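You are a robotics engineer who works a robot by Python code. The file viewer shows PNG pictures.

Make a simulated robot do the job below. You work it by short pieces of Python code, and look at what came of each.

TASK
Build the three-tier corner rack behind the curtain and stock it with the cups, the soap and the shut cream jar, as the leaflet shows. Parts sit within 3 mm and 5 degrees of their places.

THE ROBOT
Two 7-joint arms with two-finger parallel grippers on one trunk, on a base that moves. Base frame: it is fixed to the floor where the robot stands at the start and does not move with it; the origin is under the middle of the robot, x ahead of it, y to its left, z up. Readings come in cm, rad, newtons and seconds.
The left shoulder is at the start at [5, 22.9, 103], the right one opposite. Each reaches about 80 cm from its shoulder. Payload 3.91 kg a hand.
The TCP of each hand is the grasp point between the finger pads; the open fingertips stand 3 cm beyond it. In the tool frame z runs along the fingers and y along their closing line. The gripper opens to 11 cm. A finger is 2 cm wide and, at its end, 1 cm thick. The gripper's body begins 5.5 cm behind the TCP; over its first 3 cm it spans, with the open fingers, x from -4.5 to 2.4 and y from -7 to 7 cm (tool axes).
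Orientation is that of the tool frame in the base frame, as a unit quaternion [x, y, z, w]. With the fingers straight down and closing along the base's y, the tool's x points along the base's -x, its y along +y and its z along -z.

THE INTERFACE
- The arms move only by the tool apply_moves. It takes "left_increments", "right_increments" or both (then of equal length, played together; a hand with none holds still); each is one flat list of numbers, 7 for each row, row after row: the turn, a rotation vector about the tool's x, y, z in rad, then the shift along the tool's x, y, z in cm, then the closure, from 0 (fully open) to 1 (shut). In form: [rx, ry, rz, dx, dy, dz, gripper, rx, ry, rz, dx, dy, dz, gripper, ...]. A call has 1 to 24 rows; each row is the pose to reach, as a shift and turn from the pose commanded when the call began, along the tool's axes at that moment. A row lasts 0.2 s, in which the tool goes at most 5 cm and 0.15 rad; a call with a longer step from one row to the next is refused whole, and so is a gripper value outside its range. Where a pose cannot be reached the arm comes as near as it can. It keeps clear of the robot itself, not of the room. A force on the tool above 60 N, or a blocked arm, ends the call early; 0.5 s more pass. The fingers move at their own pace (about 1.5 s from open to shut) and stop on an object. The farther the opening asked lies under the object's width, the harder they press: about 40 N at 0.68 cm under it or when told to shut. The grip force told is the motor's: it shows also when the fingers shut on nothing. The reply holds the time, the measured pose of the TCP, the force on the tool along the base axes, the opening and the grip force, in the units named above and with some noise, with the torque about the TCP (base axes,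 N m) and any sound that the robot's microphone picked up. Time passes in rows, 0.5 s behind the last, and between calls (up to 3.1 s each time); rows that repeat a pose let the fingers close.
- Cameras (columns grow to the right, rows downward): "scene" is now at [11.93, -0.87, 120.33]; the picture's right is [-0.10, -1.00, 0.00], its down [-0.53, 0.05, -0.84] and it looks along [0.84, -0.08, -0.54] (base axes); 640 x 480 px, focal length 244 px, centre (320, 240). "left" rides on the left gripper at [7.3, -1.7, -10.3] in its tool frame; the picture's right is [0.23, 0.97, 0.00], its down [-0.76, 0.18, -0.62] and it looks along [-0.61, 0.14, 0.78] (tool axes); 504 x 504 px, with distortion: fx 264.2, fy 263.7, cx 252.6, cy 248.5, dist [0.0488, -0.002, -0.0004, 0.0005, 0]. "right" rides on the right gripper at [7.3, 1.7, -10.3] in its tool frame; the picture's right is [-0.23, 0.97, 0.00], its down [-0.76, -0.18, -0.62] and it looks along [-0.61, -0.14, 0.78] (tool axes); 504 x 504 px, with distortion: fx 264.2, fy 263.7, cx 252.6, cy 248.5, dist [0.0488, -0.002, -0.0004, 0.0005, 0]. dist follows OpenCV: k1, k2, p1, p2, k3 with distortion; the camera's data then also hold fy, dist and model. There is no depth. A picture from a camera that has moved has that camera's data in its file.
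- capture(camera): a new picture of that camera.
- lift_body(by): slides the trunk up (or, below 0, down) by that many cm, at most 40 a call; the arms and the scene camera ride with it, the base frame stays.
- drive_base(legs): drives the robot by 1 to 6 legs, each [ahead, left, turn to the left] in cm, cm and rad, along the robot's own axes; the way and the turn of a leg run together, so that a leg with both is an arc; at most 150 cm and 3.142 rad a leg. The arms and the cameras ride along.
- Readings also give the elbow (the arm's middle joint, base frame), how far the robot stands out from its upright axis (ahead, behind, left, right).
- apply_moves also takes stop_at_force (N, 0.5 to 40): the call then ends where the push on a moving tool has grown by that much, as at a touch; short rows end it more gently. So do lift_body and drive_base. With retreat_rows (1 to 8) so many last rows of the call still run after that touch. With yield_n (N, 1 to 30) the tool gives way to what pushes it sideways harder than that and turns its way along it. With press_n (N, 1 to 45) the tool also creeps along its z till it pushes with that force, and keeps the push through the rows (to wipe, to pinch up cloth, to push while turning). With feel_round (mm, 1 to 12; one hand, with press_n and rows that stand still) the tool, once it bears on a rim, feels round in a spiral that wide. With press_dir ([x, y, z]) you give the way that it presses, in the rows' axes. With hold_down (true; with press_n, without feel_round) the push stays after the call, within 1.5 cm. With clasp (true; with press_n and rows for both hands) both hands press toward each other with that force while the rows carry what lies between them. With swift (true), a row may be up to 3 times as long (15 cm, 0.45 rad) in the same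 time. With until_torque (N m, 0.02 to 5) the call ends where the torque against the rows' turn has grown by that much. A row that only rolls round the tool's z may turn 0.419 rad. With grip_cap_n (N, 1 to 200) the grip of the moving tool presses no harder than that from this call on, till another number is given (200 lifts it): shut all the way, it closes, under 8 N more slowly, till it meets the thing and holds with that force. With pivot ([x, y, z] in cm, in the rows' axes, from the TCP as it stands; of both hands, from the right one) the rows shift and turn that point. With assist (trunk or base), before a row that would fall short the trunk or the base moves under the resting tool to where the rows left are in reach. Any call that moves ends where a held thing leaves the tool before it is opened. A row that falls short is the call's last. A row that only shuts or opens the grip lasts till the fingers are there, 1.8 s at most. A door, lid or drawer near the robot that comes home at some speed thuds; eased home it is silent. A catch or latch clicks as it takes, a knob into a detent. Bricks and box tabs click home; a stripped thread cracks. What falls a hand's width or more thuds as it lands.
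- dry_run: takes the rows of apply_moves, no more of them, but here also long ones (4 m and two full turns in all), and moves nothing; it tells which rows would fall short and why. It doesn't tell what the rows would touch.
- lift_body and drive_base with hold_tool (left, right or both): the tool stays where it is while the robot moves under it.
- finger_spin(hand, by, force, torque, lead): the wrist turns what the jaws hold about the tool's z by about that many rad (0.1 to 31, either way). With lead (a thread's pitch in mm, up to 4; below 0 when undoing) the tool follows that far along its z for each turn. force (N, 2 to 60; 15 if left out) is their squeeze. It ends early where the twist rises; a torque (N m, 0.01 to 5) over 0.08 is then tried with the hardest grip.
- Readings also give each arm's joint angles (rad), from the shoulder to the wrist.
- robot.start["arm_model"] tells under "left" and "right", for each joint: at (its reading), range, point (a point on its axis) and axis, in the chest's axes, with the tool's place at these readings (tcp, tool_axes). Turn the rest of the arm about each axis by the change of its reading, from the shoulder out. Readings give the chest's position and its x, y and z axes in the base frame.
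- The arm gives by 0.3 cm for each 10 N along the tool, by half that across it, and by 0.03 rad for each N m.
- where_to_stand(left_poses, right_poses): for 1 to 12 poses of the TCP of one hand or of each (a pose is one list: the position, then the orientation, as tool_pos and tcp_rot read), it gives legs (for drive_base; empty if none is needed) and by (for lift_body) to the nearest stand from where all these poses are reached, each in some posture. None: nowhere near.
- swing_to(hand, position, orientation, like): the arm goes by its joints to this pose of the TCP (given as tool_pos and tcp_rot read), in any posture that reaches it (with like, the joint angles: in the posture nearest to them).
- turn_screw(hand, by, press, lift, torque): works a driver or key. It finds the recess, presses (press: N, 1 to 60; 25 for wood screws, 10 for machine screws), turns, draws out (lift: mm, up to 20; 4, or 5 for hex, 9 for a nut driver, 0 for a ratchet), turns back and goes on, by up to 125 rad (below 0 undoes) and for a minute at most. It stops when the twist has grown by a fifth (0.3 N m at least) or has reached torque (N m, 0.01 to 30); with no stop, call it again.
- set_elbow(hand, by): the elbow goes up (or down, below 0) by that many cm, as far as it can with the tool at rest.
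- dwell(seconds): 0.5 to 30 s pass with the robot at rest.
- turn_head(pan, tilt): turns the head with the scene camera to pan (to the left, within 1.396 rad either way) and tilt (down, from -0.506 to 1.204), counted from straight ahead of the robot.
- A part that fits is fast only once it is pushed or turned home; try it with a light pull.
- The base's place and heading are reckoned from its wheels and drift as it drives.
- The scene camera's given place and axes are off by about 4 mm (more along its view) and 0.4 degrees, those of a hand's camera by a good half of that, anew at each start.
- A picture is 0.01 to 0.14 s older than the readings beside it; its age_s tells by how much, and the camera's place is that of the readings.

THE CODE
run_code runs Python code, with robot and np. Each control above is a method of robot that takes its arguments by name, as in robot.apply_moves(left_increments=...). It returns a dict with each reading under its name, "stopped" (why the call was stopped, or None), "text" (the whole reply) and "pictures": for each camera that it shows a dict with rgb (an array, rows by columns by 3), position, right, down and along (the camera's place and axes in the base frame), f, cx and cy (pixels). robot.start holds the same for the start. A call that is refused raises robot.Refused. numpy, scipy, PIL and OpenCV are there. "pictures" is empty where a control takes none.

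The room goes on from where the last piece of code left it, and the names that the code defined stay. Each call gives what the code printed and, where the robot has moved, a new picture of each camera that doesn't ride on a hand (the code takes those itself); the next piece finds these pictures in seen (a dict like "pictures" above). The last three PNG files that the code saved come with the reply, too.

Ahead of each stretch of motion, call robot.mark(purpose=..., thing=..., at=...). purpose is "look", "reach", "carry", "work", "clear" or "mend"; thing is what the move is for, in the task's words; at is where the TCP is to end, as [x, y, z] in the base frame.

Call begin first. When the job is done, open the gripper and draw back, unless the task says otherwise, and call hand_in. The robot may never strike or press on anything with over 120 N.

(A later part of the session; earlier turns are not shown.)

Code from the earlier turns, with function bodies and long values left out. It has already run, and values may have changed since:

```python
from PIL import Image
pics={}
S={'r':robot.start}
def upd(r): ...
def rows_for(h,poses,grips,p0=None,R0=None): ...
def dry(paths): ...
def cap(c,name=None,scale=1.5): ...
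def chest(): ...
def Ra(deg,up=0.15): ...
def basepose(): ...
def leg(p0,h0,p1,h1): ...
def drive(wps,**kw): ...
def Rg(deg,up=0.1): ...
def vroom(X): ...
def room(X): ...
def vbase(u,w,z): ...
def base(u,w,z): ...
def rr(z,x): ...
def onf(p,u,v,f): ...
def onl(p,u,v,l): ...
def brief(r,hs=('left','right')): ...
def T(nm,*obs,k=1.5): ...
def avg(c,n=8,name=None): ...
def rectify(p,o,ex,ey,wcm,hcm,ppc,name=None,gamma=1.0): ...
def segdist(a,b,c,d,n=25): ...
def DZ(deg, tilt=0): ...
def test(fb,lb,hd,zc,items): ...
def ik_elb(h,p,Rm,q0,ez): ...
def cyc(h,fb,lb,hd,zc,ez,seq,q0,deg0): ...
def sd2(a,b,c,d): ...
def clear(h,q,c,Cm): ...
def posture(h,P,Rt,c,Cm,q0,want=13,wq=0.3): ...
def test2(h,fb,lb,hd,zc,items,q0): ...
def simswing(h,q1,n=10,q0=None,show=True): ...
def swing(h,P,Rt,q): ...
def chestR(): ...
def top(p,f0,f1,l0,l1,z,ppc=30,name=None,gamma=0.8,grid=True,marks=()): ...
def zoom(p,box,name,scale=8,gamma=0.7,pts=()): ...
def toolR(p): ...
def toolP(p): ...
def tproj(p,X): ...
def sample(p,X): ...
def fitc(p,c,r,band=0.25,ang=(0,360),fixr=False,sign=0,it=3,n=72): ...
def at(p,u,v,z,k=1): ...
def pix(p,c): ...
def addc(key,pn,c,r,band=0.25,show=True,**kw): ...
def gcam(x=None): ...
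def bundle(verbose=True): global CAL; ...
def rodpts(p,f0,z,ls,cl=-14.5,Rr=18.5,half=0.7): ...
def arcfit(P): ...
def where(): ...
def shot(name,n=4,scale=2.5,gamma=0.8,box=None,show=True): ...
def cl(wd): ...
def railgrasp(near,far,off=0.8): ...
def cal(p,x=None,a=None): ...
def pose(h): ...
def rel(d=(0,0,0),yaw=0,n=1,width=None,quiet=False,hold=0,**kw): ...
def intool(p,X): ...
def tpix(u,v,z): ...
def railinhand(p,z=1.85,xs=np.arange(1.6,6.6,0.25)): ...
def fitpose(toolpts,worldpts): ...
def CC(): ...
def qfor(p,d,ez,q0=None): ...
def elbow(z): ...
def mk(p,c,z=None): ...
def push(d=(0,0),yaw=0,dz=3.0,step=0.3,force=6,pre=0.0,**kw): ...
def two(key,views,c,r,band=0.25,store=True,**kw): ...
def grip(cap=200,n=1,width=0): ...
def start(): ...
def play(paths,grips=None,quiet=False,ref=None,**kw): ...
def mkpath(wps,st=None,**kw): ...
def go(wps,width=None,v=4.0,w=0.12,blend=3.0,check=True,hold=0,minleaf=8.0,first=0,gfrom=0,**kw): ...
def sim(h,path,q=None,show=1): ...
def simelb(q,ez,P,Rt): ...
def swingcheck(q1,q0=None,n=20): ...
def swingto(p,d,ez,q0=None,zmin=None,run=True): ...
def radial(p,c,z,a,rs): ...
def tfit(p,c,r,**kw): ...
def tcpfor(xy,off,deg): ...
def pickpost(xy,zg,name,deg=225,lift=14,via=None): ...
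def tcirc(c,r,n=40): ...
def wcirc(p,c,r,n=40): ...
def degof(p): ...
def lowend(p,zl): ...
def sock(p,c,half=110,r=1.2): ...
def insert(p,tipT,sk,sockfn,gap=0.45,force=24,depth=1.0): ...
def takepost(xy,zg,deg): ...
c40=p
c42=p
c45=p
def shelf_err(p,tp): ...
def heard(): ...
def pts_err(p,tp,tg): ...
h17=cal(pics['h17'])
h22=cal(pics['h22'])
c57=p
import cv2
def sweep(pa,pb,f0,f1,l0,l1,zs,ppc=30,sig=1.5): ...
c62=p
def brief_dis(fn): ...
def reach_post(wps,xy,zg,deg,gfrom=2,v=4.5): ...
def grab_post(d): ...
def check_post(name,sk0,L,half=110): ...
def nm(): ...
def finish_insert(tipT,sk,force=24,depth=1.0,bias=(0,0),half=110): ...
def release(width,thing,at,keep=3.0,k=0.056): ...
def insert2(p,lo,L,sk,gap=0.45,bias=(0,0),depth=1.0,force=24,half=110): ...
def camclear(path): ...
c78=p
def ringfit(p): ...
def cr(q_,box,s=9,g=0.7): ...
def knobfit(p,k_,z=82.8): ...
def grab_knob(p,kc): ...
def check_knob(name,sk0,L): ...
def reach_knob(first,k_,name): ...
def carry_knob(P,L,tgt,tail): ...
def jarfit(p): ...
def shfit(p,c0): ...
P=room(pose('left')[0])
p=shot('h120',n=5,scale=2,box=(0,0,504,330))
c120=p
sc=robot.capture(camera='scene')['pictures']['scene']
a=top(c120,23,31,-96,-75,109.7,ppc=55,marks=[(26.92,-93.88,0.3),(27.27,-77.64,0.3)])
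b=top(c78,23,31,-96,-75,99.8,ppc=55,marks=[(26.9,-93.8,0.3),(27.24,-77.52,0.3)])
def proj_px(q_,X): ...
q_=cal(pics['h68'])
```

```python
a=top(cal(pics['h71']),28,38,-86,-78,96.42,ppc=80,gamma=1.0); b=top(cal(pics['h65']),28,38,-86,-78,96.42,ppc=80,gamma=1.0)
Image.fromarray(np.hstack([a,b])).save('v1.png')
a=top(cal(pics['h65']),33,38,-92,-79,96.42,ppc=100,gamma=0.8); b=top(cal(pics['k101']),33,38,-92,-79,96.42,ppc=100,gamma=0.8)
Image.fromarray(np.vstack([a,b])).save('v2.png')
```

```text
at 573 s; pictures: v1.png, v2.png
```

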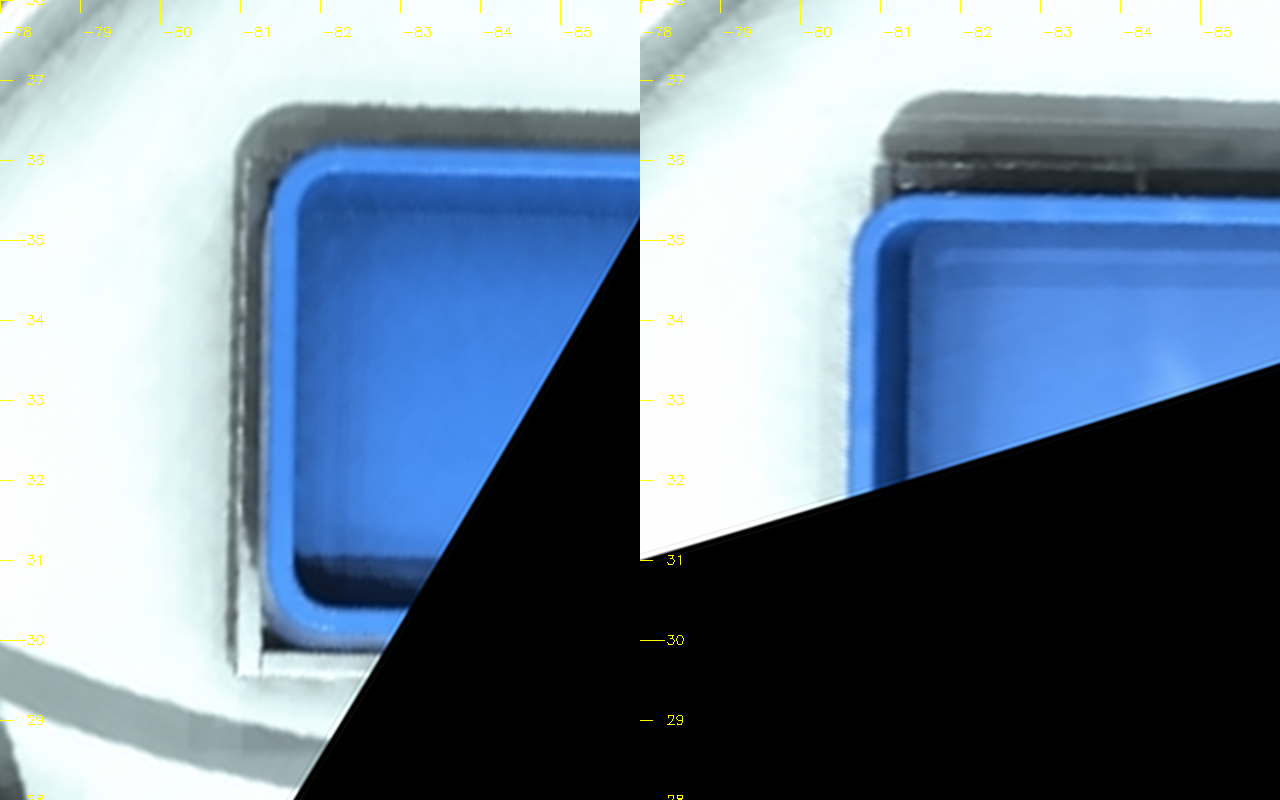

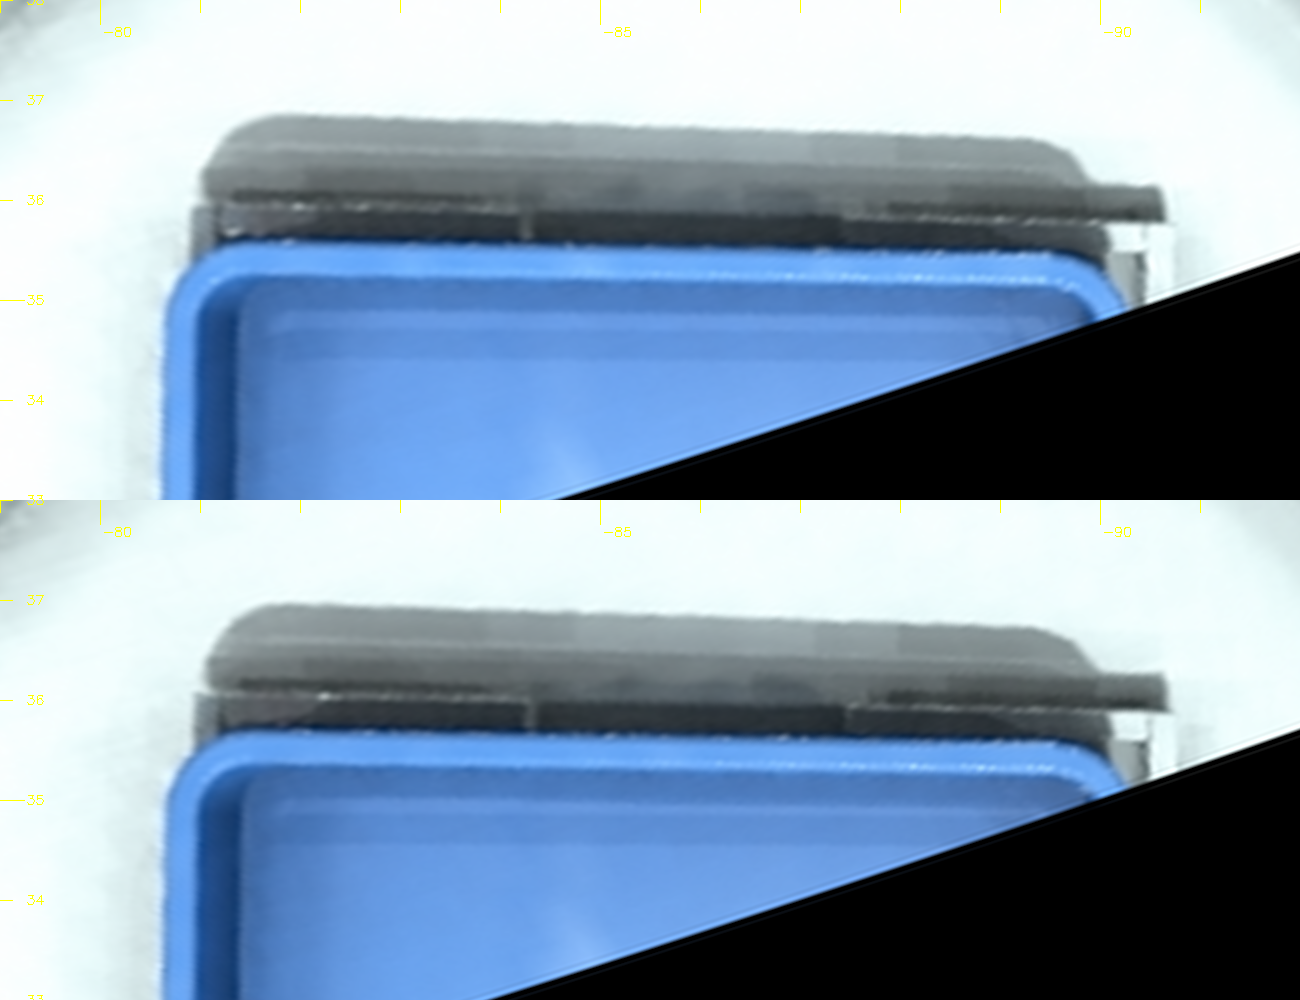

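```python
def enh(q_,box,s,lo,hi):
    a=np.asarray(q_['rgb'],float)[box[1]:box[3],box[0]:box[2]].mean(2)
    a=np.clip((a-lo)/(hi-lo),0,1)*255
    return np.array(Image.fromarray(a.astype(np.uint8)).resize((a.shape[1]*s,a.shape[0]*s),Image.BICUBIC))
box=(150,110,380,280)
Image.fromarray(np.hstack([enh(c42,box,4,110,190),enh(c45,box,4,200,256)])).save('v1.png')
A=np.asarray(c62['rgb'],np.float32); B=np.asarray(cal(pics['h63'])['rgb'],np.float32)
def blue(a): return (a[...,2]-a[...,0]).astype(np.float32)
for nme,bx in (('near-back',(205,88,245,125)),('near-front',(310,112,350,150)),('far-front',(255,255,295,285)),('far-back',(192,245,225,272))):
    a=blue(A)[bx[1]:bx[3],bx[0]:bx[2]]; b=blue(B)[bx[1]:bx[3],bx[0]:bx[2]]
    w=np.eye(2,3,dtype=np.float32)
    try: cc,w=cv2.findTransformECC(a,b,w,cv2.MOTION_TRANSLATION); print(nme,w[:,2].round(2),round(cc,3))
    except Exception as e: print(nme,'fail')
```

```text
near-back [-0.09 -0.07] 1.0
near-front [0.24 0.01] 0.995
far-front [-0.08  0.17] 0.994
far-back [0.09 0.23] 0.994
at 573 s; pictures: v1.png
```

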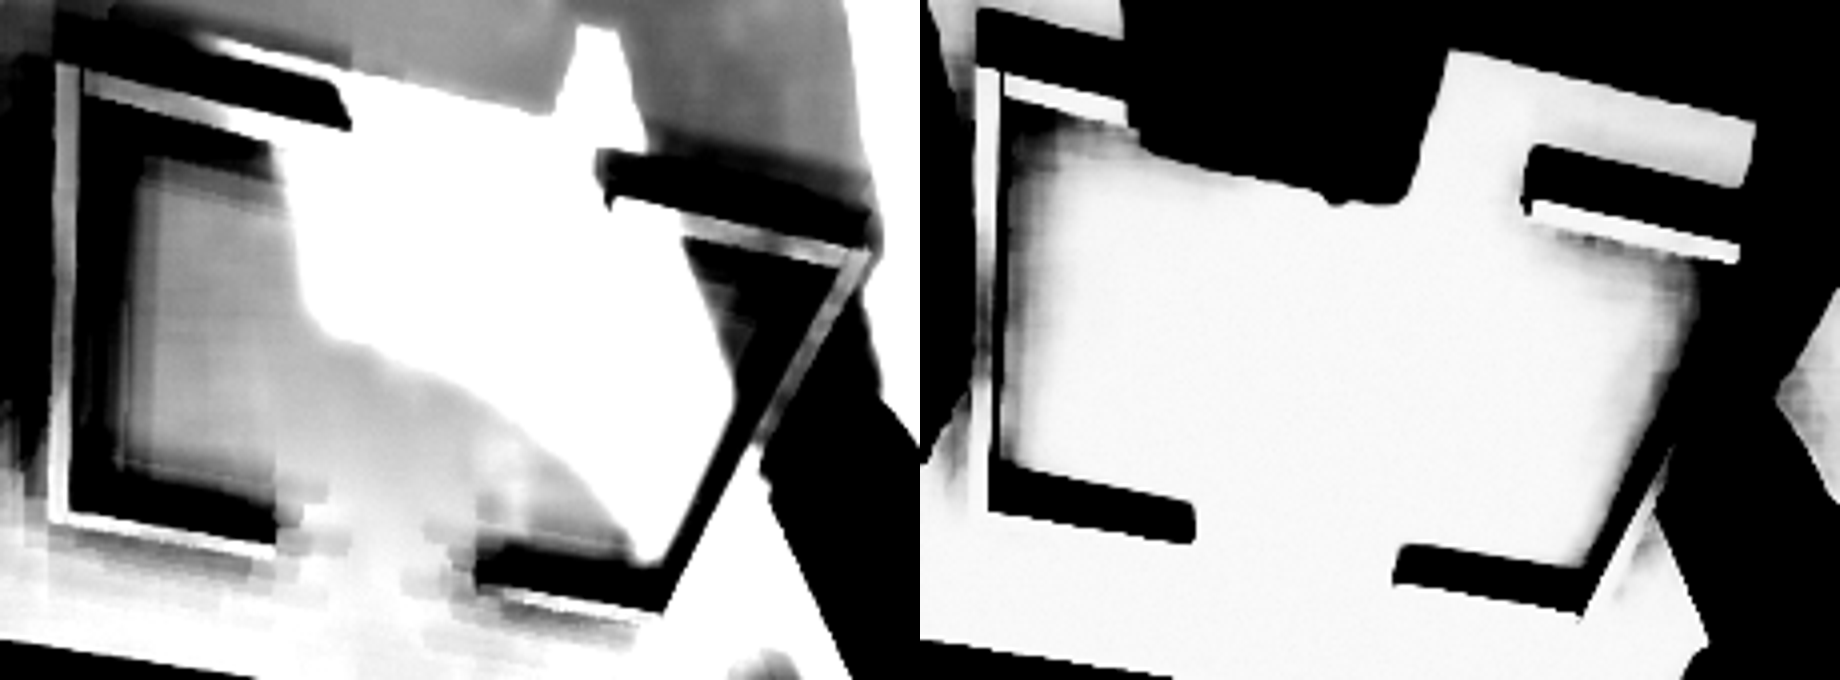

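```python
A=np.asarray(c57['rgb'],np.float32); B=np.asarray(c62['rgb'],np.float32)
for nme,bx in (('near-back',(205,88,245,125)),('near-front',(310,112,350,150)),('far-front',(255,255,295,285)),('far-back',(192,245,225,272))):
    a=blue(A)[bx[1]:bx[3],bx[0]:bx[2]]; b=blue(B)[bx[1]:bx[3],bx[0]:bx[2]]
    w=np.eye(2,3,dtype=np.float32)
    try: cc,w=cv2.findTransformECC(a,b,w,cv2.MOTION_TRANSLATION); print(nme,w[:,2].round(2),round(cc,3))
    except Exception as e: print(nme,'fail')
views={'h22':h22,'h17':h17,'h5':cal(pics['h5']),'h33':cal(pics['h33']),'c40':c40}
for k,q_ in views.items(): print(k,room(np.array(q_['position'])).round(2))
a=top(h22,14,27,-35,-24,82.05,ppc=60,gamma=0.6); b=top(views['h33'],14,27,-35,-24,82.05,ppc=60,gamma=0.6)
Image.fromarray(np.hstack([a,b])).save('v1.png')
a=top(c42,30,39,-26,-13,85.3,ppc=100,gamma=1.3)
Image.fromarray(a).save('v2.png'); print(room(np.array(c42['position'])))
```

```text
near-back [0.37 0.33] 0.955
near-front [ 0.05 -1.44] 0.872
far-front [0.69 1.39] 0.916
far-back [0.37 1.65] 0.858
h22 [ 19.85 -50.95  98.88]
h17 [ 10.46 -35.82  98.55]
h5 [ 13.5  -22.39 100.73]
h33 [ 33.84 -46.52 102.  ]
c40 [ 41.48 -17.7  107.67]
[ 41.59 -17.83  98.05]
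at 573 s; pictures: v1.png, v2.png
```

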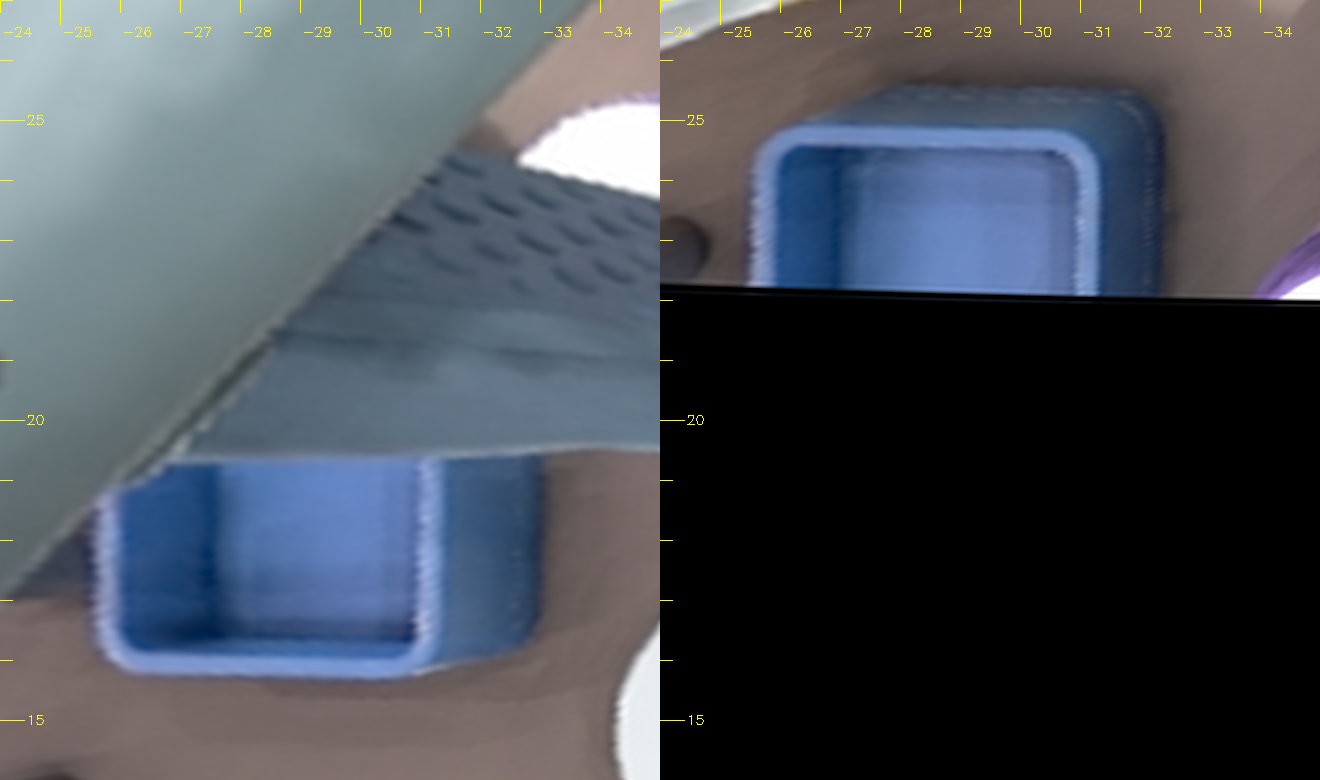

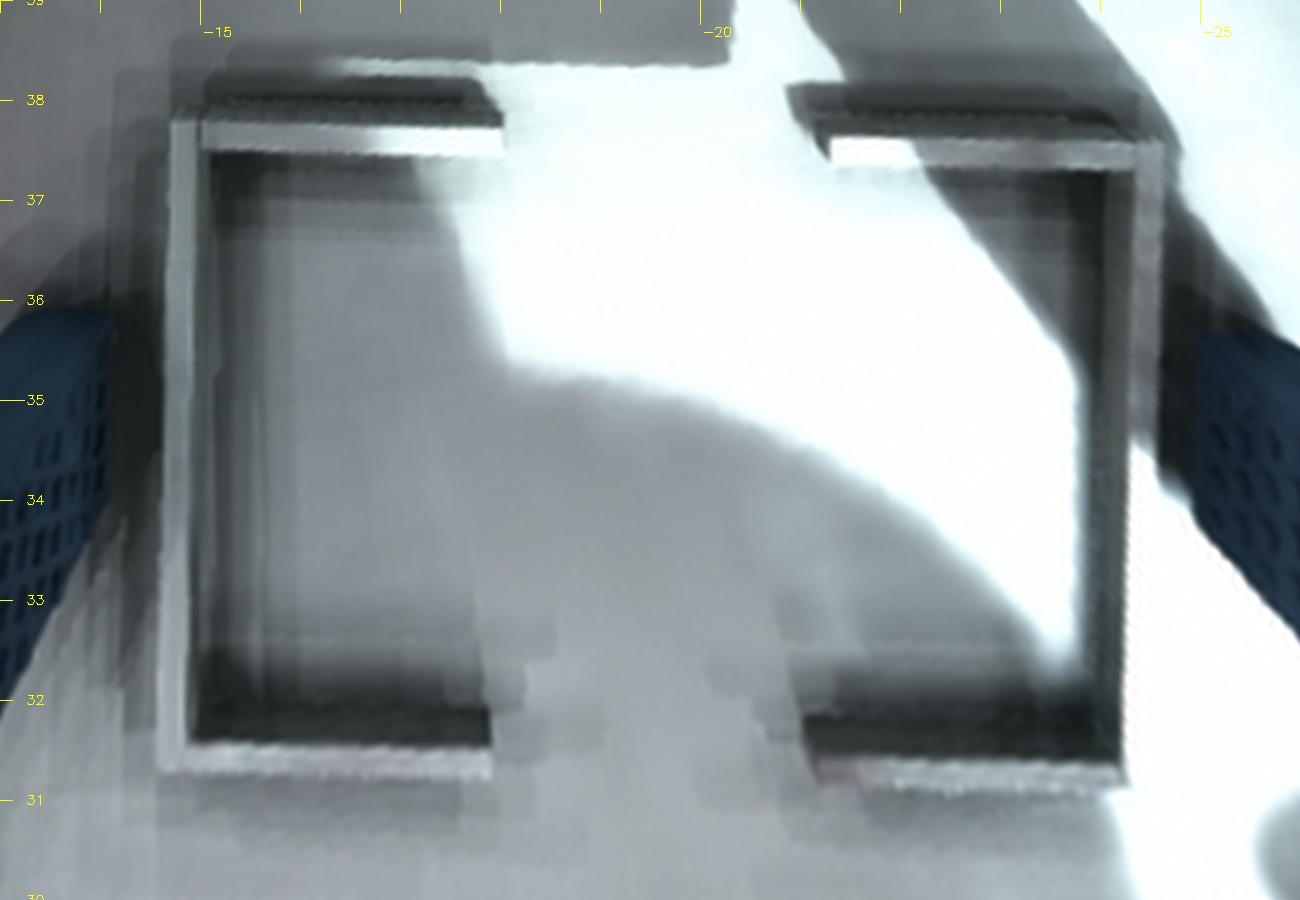

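```python
robot.mark(purpose='mend',thing='yellow shelf',at=list(base(32.8,-85.85,108.8)))
wps=[((32,-85.7,118.3),330),((32.8,-85.85,116.5),358.7),((32.8,-85.85,114.6),358.7)]
qq=sim('left',mkpath(wps,v=3.5,w=0.14),show=4)
go(wps,v=3.5,w=0.14,width=8.2,hold=1)
p=shot('h121',n=5,scale=2,box=(0,0,504,330)); c121=p
print(fitc(p,(32.8,-85.95,110.75),2.65,band=0.3))
c=np.array([32.74,-85.92,106.45])
for b in (0.2,0.1): c,r_,e=fitc(p,c,2.94,band=b,ang=(-65,65),fixr=True)
print(c,e)
```

```text
sim 0 [ 29.69 -85.1  119.2 ] elb [ 20.88 -57.87 129.34] q [ 1.85  0.87 -1.52  1.41 -1.44  1.87 -0.18] e0.00 leaf 20.3 least 20.3
sim 4 [ 30.96 -85.43 118.71] elb [ 20.9  -58.41 129.39] q [ 1.85  0.86 -1.54  1.35 -1.44  1.85  0.32] e0.00 leaf 20.3 least 20.3
sim 8 [ 32.16 -85.73 117.94] elb [ 20.93 -58.91 129.31] q [ 1.84  0.84 -1.56  1.3  -1.45  1.82  0.82] e0.00 leaf 20.2 least 20.2
sim 12 [ 32.8  -85.85 114.6 ] elb [ 21.13 -58.7  128.12] q [ 1.79  0.85 -1.59  1.31 -1.47  1.75  1.21] e0.00 leaf 19.3 least 19.3
sim 12 [ 32.8  -85.85 114.6 ] elb [ 21.13 -58.7  128.12] q [ 1.79  0.85 -1.59  1.31 -1.47  1.75  1.21] e0.00 leaf 19.3 least 19.3
t=575.6 stopped=None
 left: room [ 32.7  -85.47 114.96] F [ 0.16 -0.16  0.7 ] w 8.22 gf 0.1 elbow [ 21.17 -58.34 128.11] q [ 1.79  0.87 -1.58  1.32 -1.46  1.75  1.21]
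TCP [ 32.72 -85.44 114.89] deg 358.67 tilt mrad [-0.44 -5.48]
(array([ 32.62, -85.82, 110.75]), np.float64(2.6090257513894772), 0.0019859518157375414)
[ 32.84 -85.93 106.45] 0.014829571262252959
at 576 s; pictures: scene, h121.png
```

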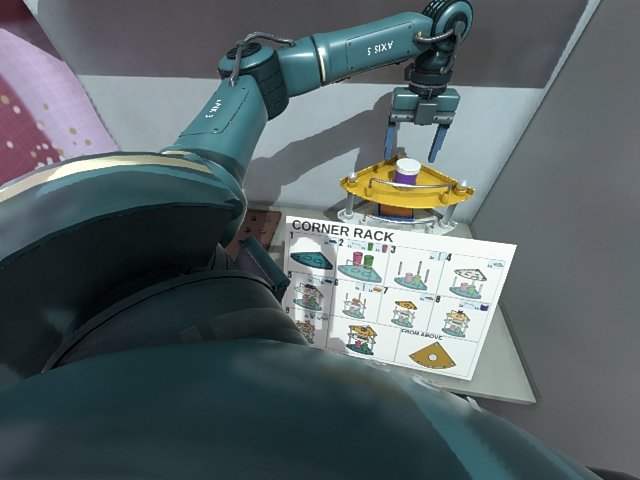

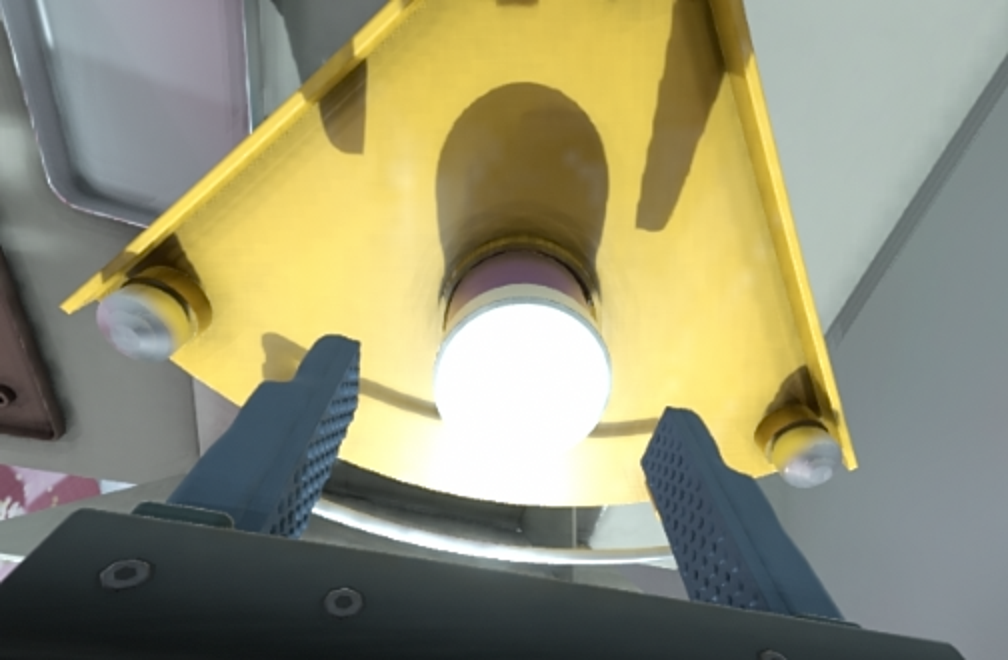

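```python
import inspect
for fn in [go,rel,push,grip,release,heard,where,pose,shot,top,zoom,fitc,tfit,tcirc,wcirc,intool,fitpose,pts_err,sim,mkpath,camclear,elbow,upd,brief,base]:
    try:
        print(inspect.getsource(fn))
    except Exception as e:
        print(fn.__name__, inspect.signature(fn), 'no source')
where()
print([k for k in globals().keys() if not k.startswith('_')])
```

```text
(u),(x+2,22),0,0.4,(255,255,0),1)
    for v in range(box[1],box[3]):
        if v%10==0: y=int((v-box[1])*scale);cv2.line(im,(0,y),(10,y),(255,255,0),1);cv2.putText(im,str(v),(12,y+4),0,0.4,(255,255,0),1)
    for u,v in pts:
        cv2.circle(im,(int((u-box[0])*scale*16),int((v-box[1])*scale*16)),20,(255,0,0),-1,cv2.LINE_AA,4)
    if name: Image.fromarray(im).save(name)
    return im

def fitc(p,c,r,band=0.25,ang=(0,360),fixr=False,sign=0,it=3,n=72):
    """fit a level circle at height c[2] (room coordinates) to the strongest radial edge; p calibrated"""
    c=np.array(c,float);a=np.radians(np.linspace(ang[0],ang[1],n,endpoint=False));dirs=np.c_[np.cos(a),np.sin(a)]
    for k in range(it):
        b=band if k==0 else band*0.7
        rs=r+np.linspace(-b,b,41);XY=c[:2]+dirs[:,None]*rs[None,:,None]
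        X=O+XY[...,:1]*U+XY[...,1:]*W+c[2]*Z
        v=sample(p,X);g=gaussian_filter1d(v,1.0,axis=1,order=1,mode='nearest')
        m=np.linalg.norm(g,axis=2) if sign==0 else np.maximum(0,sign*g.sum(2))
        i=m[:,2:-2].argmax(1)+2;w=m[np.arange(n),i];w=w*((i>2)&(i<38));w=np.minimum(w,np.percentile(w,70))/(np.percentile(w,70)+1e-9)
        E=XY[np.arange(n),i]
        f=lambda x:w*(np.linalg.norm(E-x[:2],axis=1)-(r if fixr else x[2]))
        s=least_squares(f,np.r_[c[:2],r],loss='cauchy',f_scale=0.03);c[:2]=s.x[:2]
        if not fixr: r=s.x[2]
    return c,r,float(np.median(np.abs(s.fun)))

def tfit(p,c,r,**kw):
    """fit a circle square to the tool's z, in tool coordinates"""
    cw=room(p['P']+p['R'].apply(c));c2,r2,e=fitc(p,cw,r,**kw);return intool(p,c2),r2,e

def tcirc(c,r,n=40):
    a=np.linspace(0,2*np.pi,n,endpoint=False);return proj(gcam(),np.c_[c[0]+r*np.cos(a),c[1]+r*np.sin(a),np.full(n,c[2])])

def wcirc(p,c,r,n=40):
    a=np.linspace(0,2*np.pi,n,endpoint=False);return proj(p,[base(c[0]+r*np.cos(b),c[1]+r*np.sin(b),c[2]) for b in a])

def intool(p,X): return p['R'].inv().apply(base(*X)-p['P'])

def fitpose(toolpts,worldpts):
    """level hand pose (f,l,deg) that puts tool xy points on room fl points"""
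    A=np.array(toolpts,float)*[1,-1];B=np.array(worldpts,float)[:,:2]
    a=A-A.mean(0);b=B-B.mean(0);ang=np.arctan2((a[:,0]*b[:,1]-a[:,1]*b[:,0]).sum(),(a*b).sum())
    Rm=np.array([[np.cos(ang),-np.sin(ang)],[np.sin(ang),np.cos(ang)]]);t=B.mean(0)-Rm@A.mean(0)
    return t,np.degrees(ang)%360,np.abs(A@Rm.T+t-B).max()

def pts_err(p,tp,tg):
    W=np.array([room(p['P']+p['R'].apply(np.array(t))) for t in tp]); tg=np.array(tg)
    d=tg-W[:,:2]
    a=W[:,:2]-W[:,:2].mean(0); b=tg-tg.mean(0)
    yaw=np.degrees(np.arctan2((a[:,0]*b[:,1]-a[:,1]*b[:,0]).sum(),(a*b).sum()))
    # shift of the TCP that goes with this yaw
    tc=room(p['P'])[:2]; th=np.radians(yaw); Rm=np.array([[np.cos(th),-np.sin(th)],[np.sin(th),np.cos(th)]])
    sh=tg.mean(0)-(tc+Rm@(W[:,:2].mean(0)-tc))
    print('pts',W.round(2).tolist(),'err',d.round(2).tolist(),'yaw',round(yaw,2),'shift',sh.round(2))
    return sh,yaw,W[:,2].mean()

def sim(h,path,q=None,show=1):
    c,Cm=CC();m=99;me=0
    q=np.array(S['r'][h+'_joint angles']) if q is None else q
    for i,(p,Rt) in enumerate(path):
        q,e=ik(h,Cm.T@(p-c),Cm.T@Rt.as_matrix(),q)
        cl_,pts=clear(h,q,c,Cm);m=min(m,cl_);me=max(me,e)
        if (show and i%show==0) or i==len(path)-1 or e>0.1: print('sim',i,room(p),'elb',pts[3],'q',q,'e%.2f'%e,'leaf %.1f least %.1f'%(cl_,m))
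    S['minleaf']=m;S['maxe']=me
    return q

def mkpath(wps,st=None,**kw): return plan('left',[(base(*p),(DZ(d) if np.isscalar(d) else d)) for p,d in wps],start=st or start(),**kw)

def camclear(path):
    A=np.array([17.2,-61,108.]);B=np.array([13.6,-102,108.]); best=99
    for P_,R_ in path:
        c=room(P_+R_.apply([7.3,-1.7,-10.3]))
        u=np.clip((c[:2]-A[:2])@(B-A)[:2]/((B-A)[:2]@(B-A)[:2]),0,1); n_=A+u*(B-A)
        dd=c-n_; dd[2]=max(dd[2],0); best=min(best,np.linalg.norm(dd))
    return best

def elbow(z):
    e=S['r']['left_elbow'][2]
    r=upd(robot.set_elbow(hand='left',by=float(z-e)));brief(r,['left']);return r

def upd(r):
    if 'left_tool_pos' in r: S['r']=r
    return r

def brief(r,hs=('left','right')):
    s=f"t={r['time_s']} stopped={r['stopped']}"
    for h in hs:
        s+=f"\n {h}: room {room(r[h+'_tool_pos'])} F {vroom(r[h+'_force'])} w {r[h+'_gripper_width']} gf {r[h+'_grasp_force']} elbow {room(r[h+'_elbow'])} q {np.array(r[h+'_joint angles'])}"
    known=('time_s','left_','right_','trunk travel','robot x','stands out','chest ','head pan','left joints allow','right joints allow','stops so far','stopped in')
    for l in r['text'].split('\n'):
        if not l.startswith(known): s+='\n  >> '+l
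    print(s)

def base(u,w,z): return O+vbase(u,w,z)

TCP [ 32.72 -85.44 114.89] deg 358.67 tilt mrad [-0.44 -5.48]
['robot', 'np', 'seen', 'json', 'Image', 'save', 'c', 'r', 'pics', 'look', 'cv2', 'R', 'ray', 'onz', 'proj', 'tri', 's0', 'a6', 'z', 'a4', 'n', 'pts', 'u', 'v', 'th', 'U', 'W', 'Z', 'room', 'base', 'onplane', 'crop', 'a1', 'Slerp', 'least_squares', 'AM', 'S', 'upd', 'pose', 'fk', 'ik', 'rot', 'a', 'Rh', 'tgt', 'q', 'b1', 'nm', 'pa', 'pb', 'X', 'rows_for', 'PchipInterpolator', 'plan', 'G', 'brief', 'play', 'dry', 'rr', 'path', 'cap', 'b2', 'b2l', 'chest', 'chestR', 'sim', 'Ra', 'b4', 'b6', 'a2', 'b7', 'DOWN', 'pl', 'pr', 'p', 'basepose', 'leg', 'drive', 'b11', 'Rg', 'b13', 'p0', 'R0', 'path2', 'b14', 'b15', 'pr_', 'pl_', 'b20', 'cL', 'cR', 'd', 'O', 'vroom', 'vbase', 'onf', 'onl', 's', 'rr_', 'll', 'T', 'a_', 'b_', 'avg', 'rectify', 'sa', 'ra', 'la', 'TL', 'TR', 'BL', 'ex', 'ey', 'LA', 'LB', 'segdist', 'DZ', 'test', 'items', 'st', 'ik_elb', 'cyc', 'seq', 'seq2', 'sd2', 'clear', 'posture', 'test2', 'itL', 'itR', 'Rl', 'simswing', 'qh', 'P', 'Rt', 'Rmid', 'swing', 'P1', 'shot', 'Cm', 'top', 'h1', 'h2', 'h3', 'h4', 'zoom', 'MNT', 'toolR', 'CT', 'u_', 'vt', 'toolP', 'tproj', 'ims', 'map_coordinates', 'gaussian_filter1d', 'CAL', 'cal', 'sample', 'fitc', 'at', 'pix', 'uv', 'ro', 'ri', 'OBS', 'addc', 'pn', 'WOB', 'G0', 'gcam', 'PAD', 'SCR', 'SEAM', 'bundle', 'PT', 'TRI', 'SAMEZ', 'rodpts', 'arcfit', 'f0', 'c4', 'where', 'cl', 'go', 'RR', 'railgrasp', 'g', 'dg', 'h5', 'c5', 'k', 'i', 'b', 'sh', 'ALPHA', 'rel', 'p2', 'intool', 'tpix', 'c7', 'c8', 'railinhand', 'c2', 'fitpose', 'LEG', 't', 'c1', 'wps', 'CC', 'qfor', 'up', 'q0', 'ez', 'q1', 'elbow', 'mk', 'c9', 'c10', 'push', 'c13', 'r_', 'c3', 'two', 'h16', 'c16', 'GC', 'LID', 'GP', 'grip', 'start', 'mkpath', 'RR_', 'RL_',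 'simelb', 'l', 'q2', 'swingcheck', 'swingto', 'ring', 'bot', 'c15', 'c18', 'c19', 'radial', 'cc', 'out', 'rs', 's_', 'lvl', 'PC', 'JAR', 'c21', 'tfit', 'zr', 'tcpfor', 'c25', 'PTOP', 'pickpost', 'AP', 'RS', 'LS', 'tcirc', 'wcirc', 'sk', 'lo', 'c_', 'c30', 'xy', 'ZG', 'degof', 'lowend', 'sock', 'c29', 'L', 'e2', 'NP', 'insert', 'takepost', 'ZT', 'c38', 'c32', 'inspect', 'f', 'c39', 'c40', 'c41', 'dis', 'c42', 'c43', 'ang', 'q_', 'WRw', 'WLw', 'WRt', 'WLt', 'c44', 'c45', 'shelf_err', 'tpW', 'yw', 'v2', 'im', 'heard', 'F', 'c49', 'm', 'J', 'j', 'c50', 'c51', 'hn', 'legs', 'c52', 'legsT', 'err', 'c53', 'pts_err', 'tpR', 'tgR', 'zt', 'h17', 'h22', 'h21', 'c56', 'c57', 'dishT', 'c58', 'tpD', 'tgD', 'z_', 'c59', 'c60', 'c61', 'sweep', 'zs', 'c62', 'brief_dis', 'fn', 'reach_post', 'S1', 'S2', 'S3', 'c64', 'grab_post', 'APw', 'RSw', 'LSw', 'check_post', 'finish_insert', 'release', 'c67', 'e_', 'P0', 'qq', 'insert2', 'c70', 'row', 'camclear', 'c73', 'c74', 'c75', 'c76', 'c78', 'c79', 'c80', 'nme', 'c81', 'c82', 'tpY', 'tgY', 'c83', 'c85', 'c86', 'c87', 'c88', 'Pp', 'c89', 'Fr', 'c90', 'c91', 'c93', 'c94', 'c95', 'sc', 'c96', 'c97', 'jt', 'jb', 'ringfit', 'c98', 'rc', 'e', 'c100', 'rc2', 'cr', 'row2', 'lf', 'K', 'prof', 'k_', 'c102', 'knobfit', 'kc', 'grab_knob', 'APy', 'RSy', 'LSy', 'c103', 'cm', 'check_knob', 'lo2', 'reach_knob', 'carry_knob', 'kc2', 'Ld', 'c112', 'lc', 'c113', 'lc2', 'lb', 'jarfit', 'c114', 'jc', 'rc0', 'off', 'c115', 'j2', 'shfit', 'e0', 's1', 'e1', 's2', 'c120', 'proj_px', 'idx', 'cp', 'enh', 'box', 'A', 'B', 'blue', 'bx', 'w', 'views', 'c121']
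at 576 s; pictures: none, as the robot has not moved
```

View /tmp

```text
4.0K	/tmp
```

```python
import os
for a_ in ['lf1','lf2','dish']:
    im=Image.open(a_+'.png');print(a_,im.size);im.save('re_'+a_+'.png')
```

```text
lf1 (1260, 1260)
lf2 (1260, 1260)
dish (1485, 675)
at 576 s; pictures: re_lf1.png, re_lf2.png, re_dish.png
```

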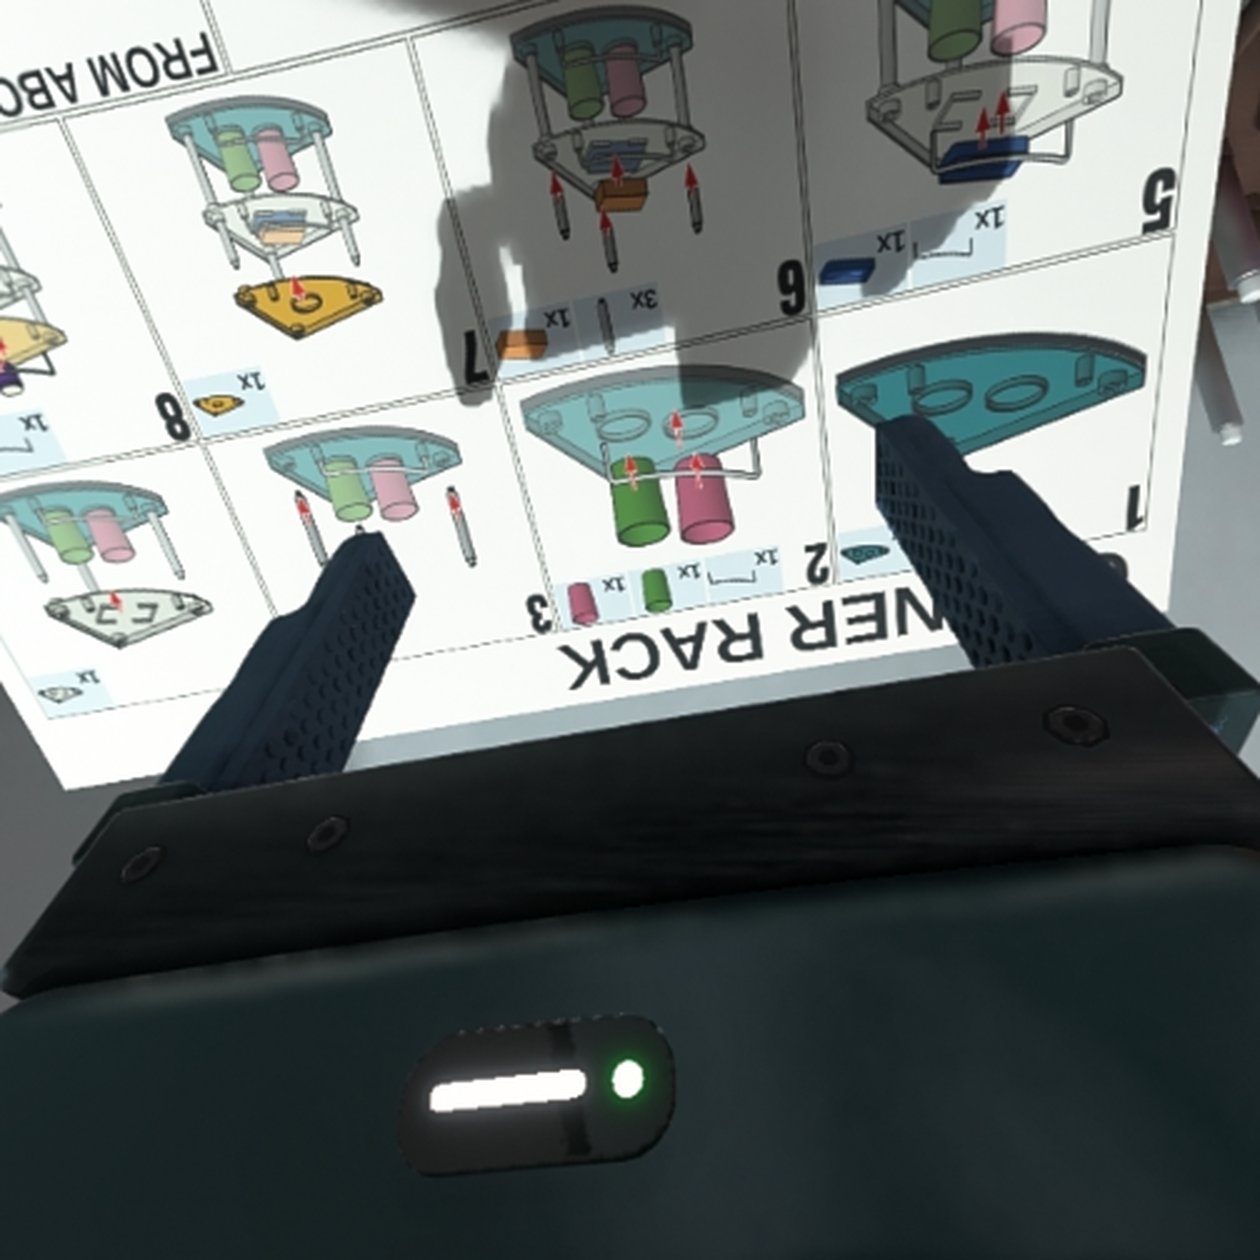

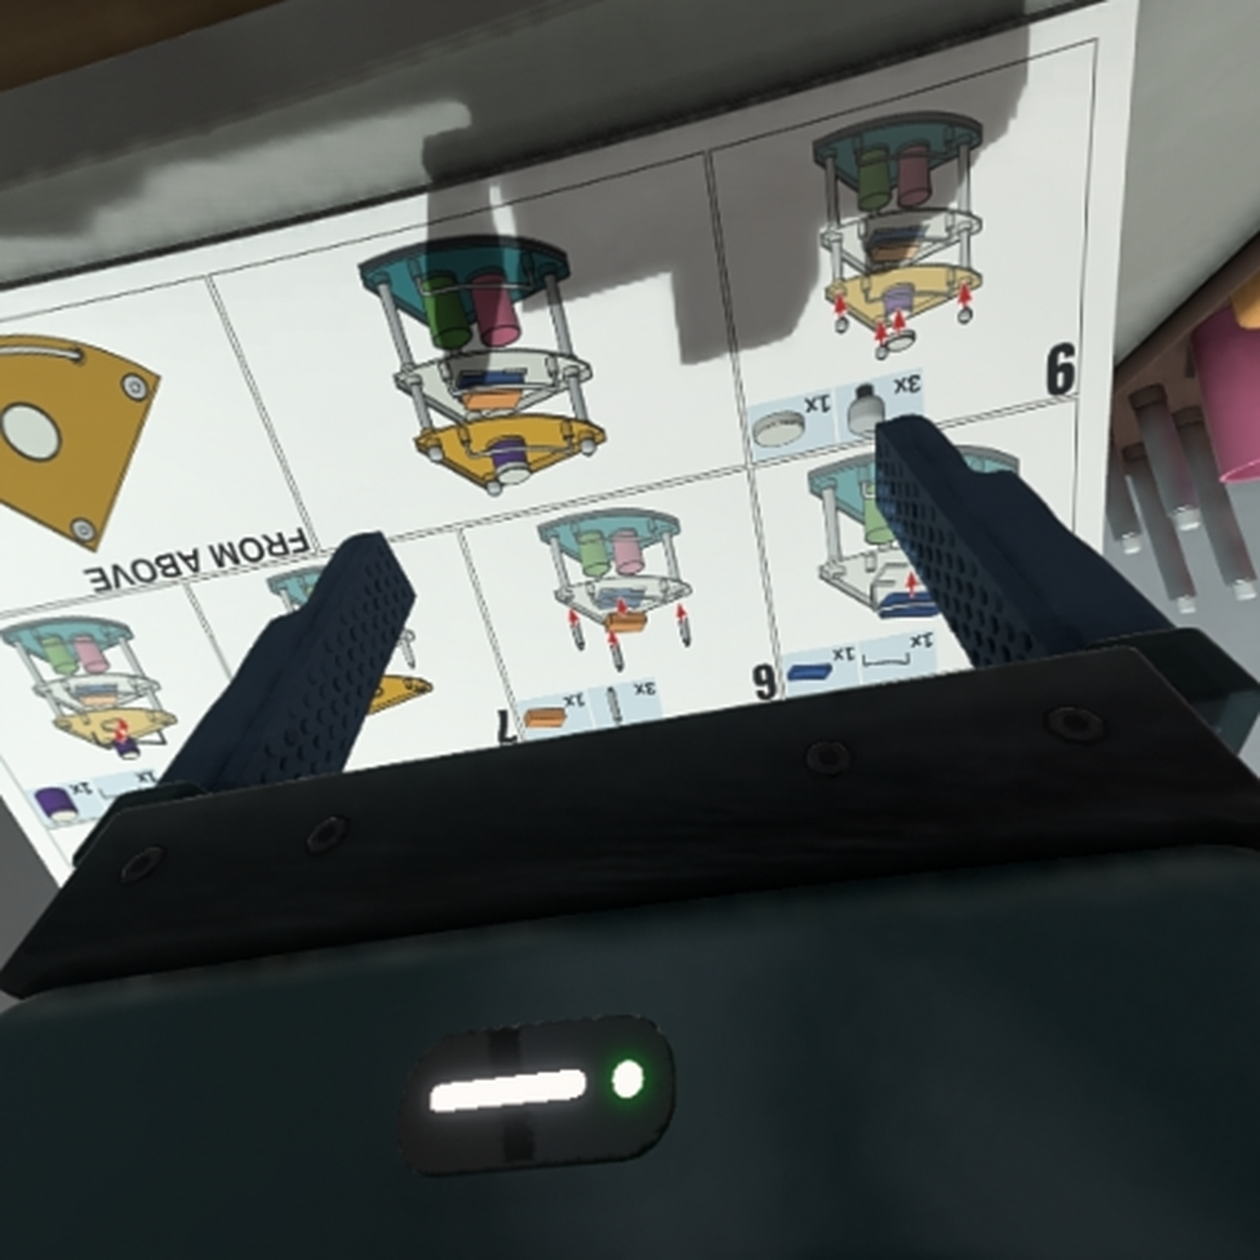

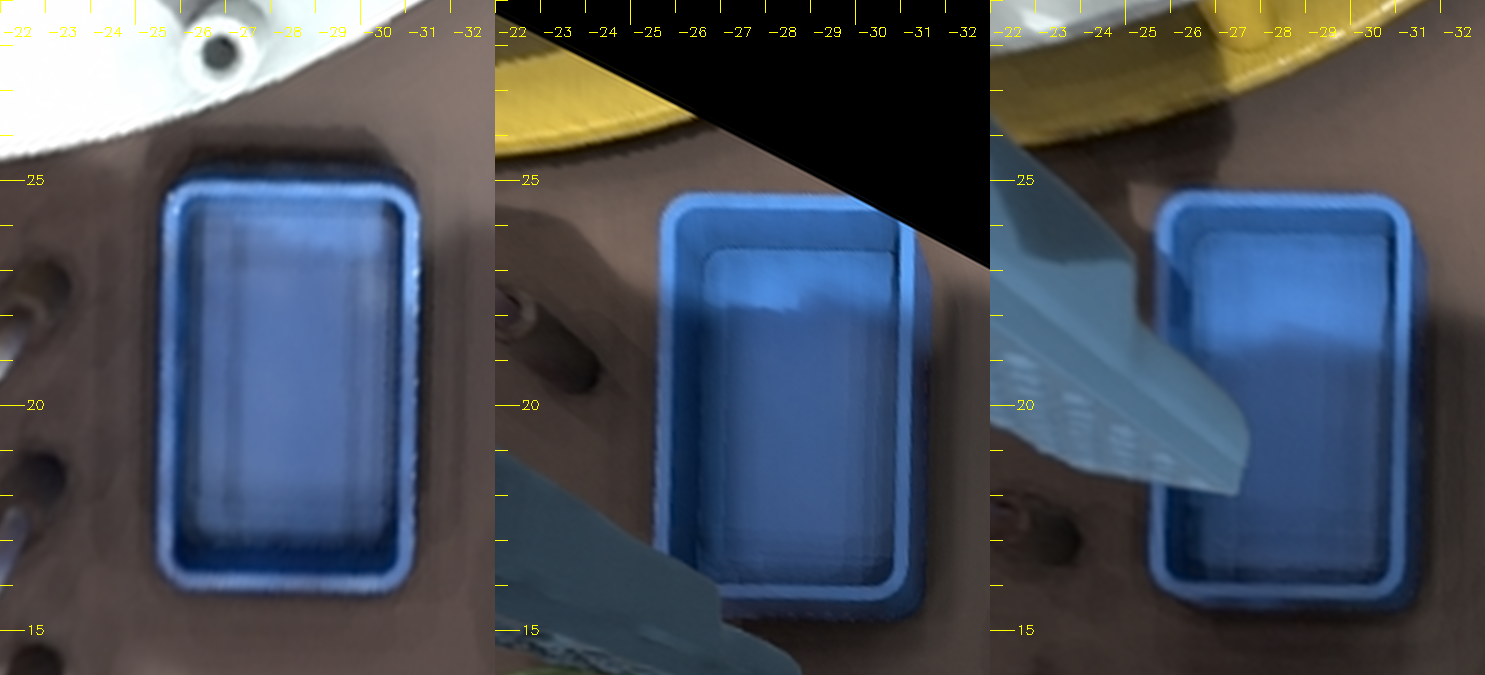

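```python
robot.mark(purpose='mend',thing='yellow shelf',at=list(base(32.8,-85.87,108.8)))
S['cmd']=None
r=rel((0.06,-0.34,-4.4),0,n=2,hold=1)
c122=shot('h122',4,2.5,box=(0,60,504,360))
```

```text
t=576.6 stopped=None
 left: room [ 32.8  -86.09 110.41] F [-0.7  -0.43  0.2 ] w 8.22 gf 0.1 elbow [ 21.47 -58.26 126.18] q [ 1.71  0.87 -1.6   1.35 -1.5   1.66  1.22]
TCP [ 32.77 -86.04 110.4 ] deg 358.46 tilt mrad [-1.59 -6.65]
at 577 s; pictures: scene, h122.png
```

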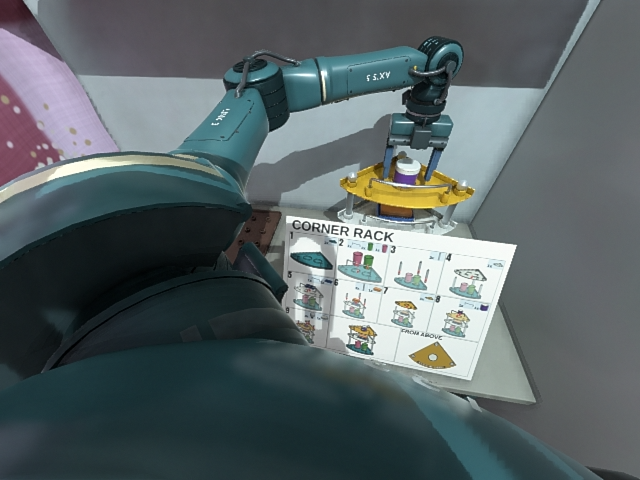

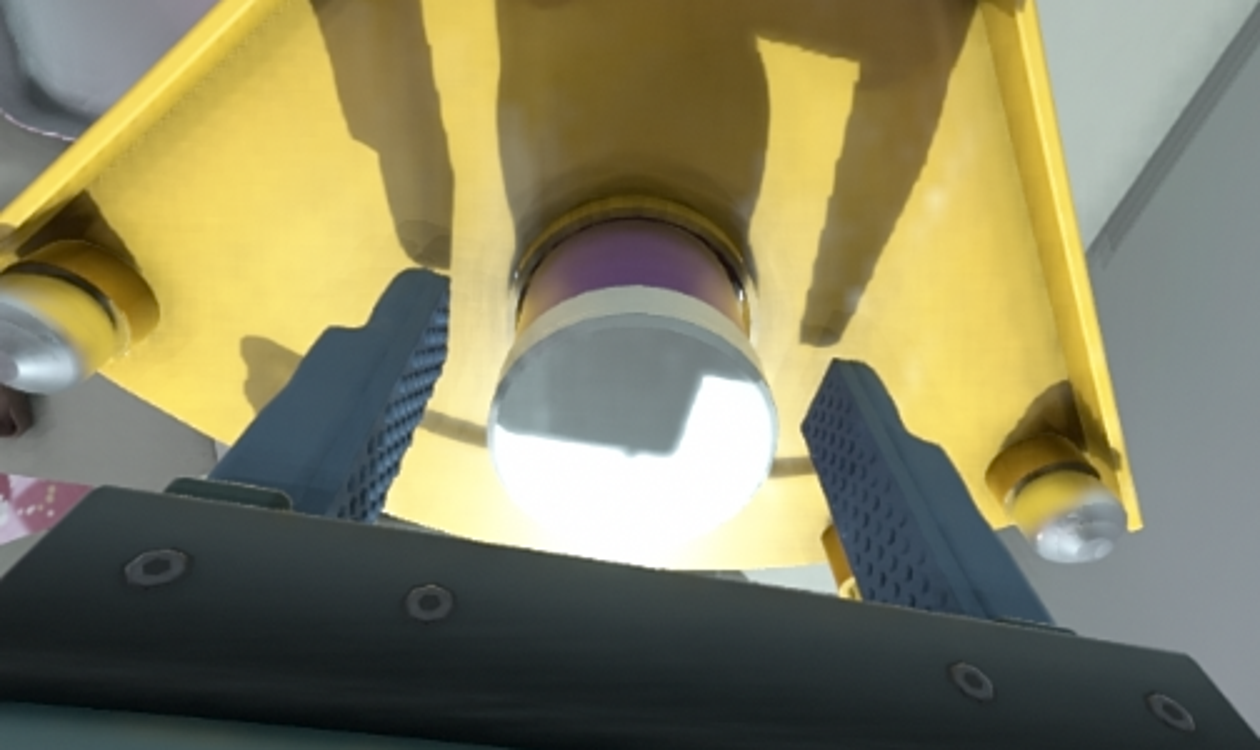

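```python
r=push((0.03,0.17),0.2,dz=1.9,step=0.25,force=4,pre=0.8)
```

```text
t=578.8 stopped=stopped in row 6 (left hand): the force on the tool changed by as much as was asked; the commanded pose now lies on the row's line, as far along as the tool got
 left: room [ 32.86 -85.93 108.67] F [-0.54  0.04  0.3 ] w 8.22 gf 0.0 elbow [ 21.23 -57.84 125.88] q [ 1.68  0.88 -1.61  1.36 -1.51  1.63  1.23]
TCP [ 32.8  -85.85 108.72] deg 358.56 tilt mrad [ 0.33 -6.39]
torque [ 0.01 -0.03 -0.01]
at 579 s; pictures: scene
```

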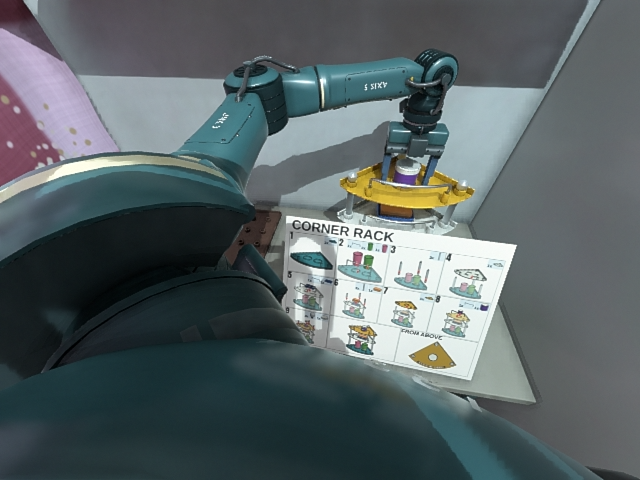

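```python
r=grip(40);where()
c123=shot('h123',6,2.5,box=(0,60,504,360))
SEAT=pose('left');print(vroom(r['left_ft_torque']))
```

```text
t=579.8 stopped=None
 left: room [ 32.86 -85.92 108.67] F [ 0.25 -0.13  0.5 ] w 5.82 gf 40.3 elbow [ 21.23 -57.84 125.88] q [ 1.68  0.88 -1.61  1.36 -1.51  1.63  1.23]
TCP [ 32.8  -85.84 108.72] deg 358.54 tilt mrad [ 0.55 -5.39]
[0.04 0.02 0.03]
at 580 s; pictures: scene, h123.png
```

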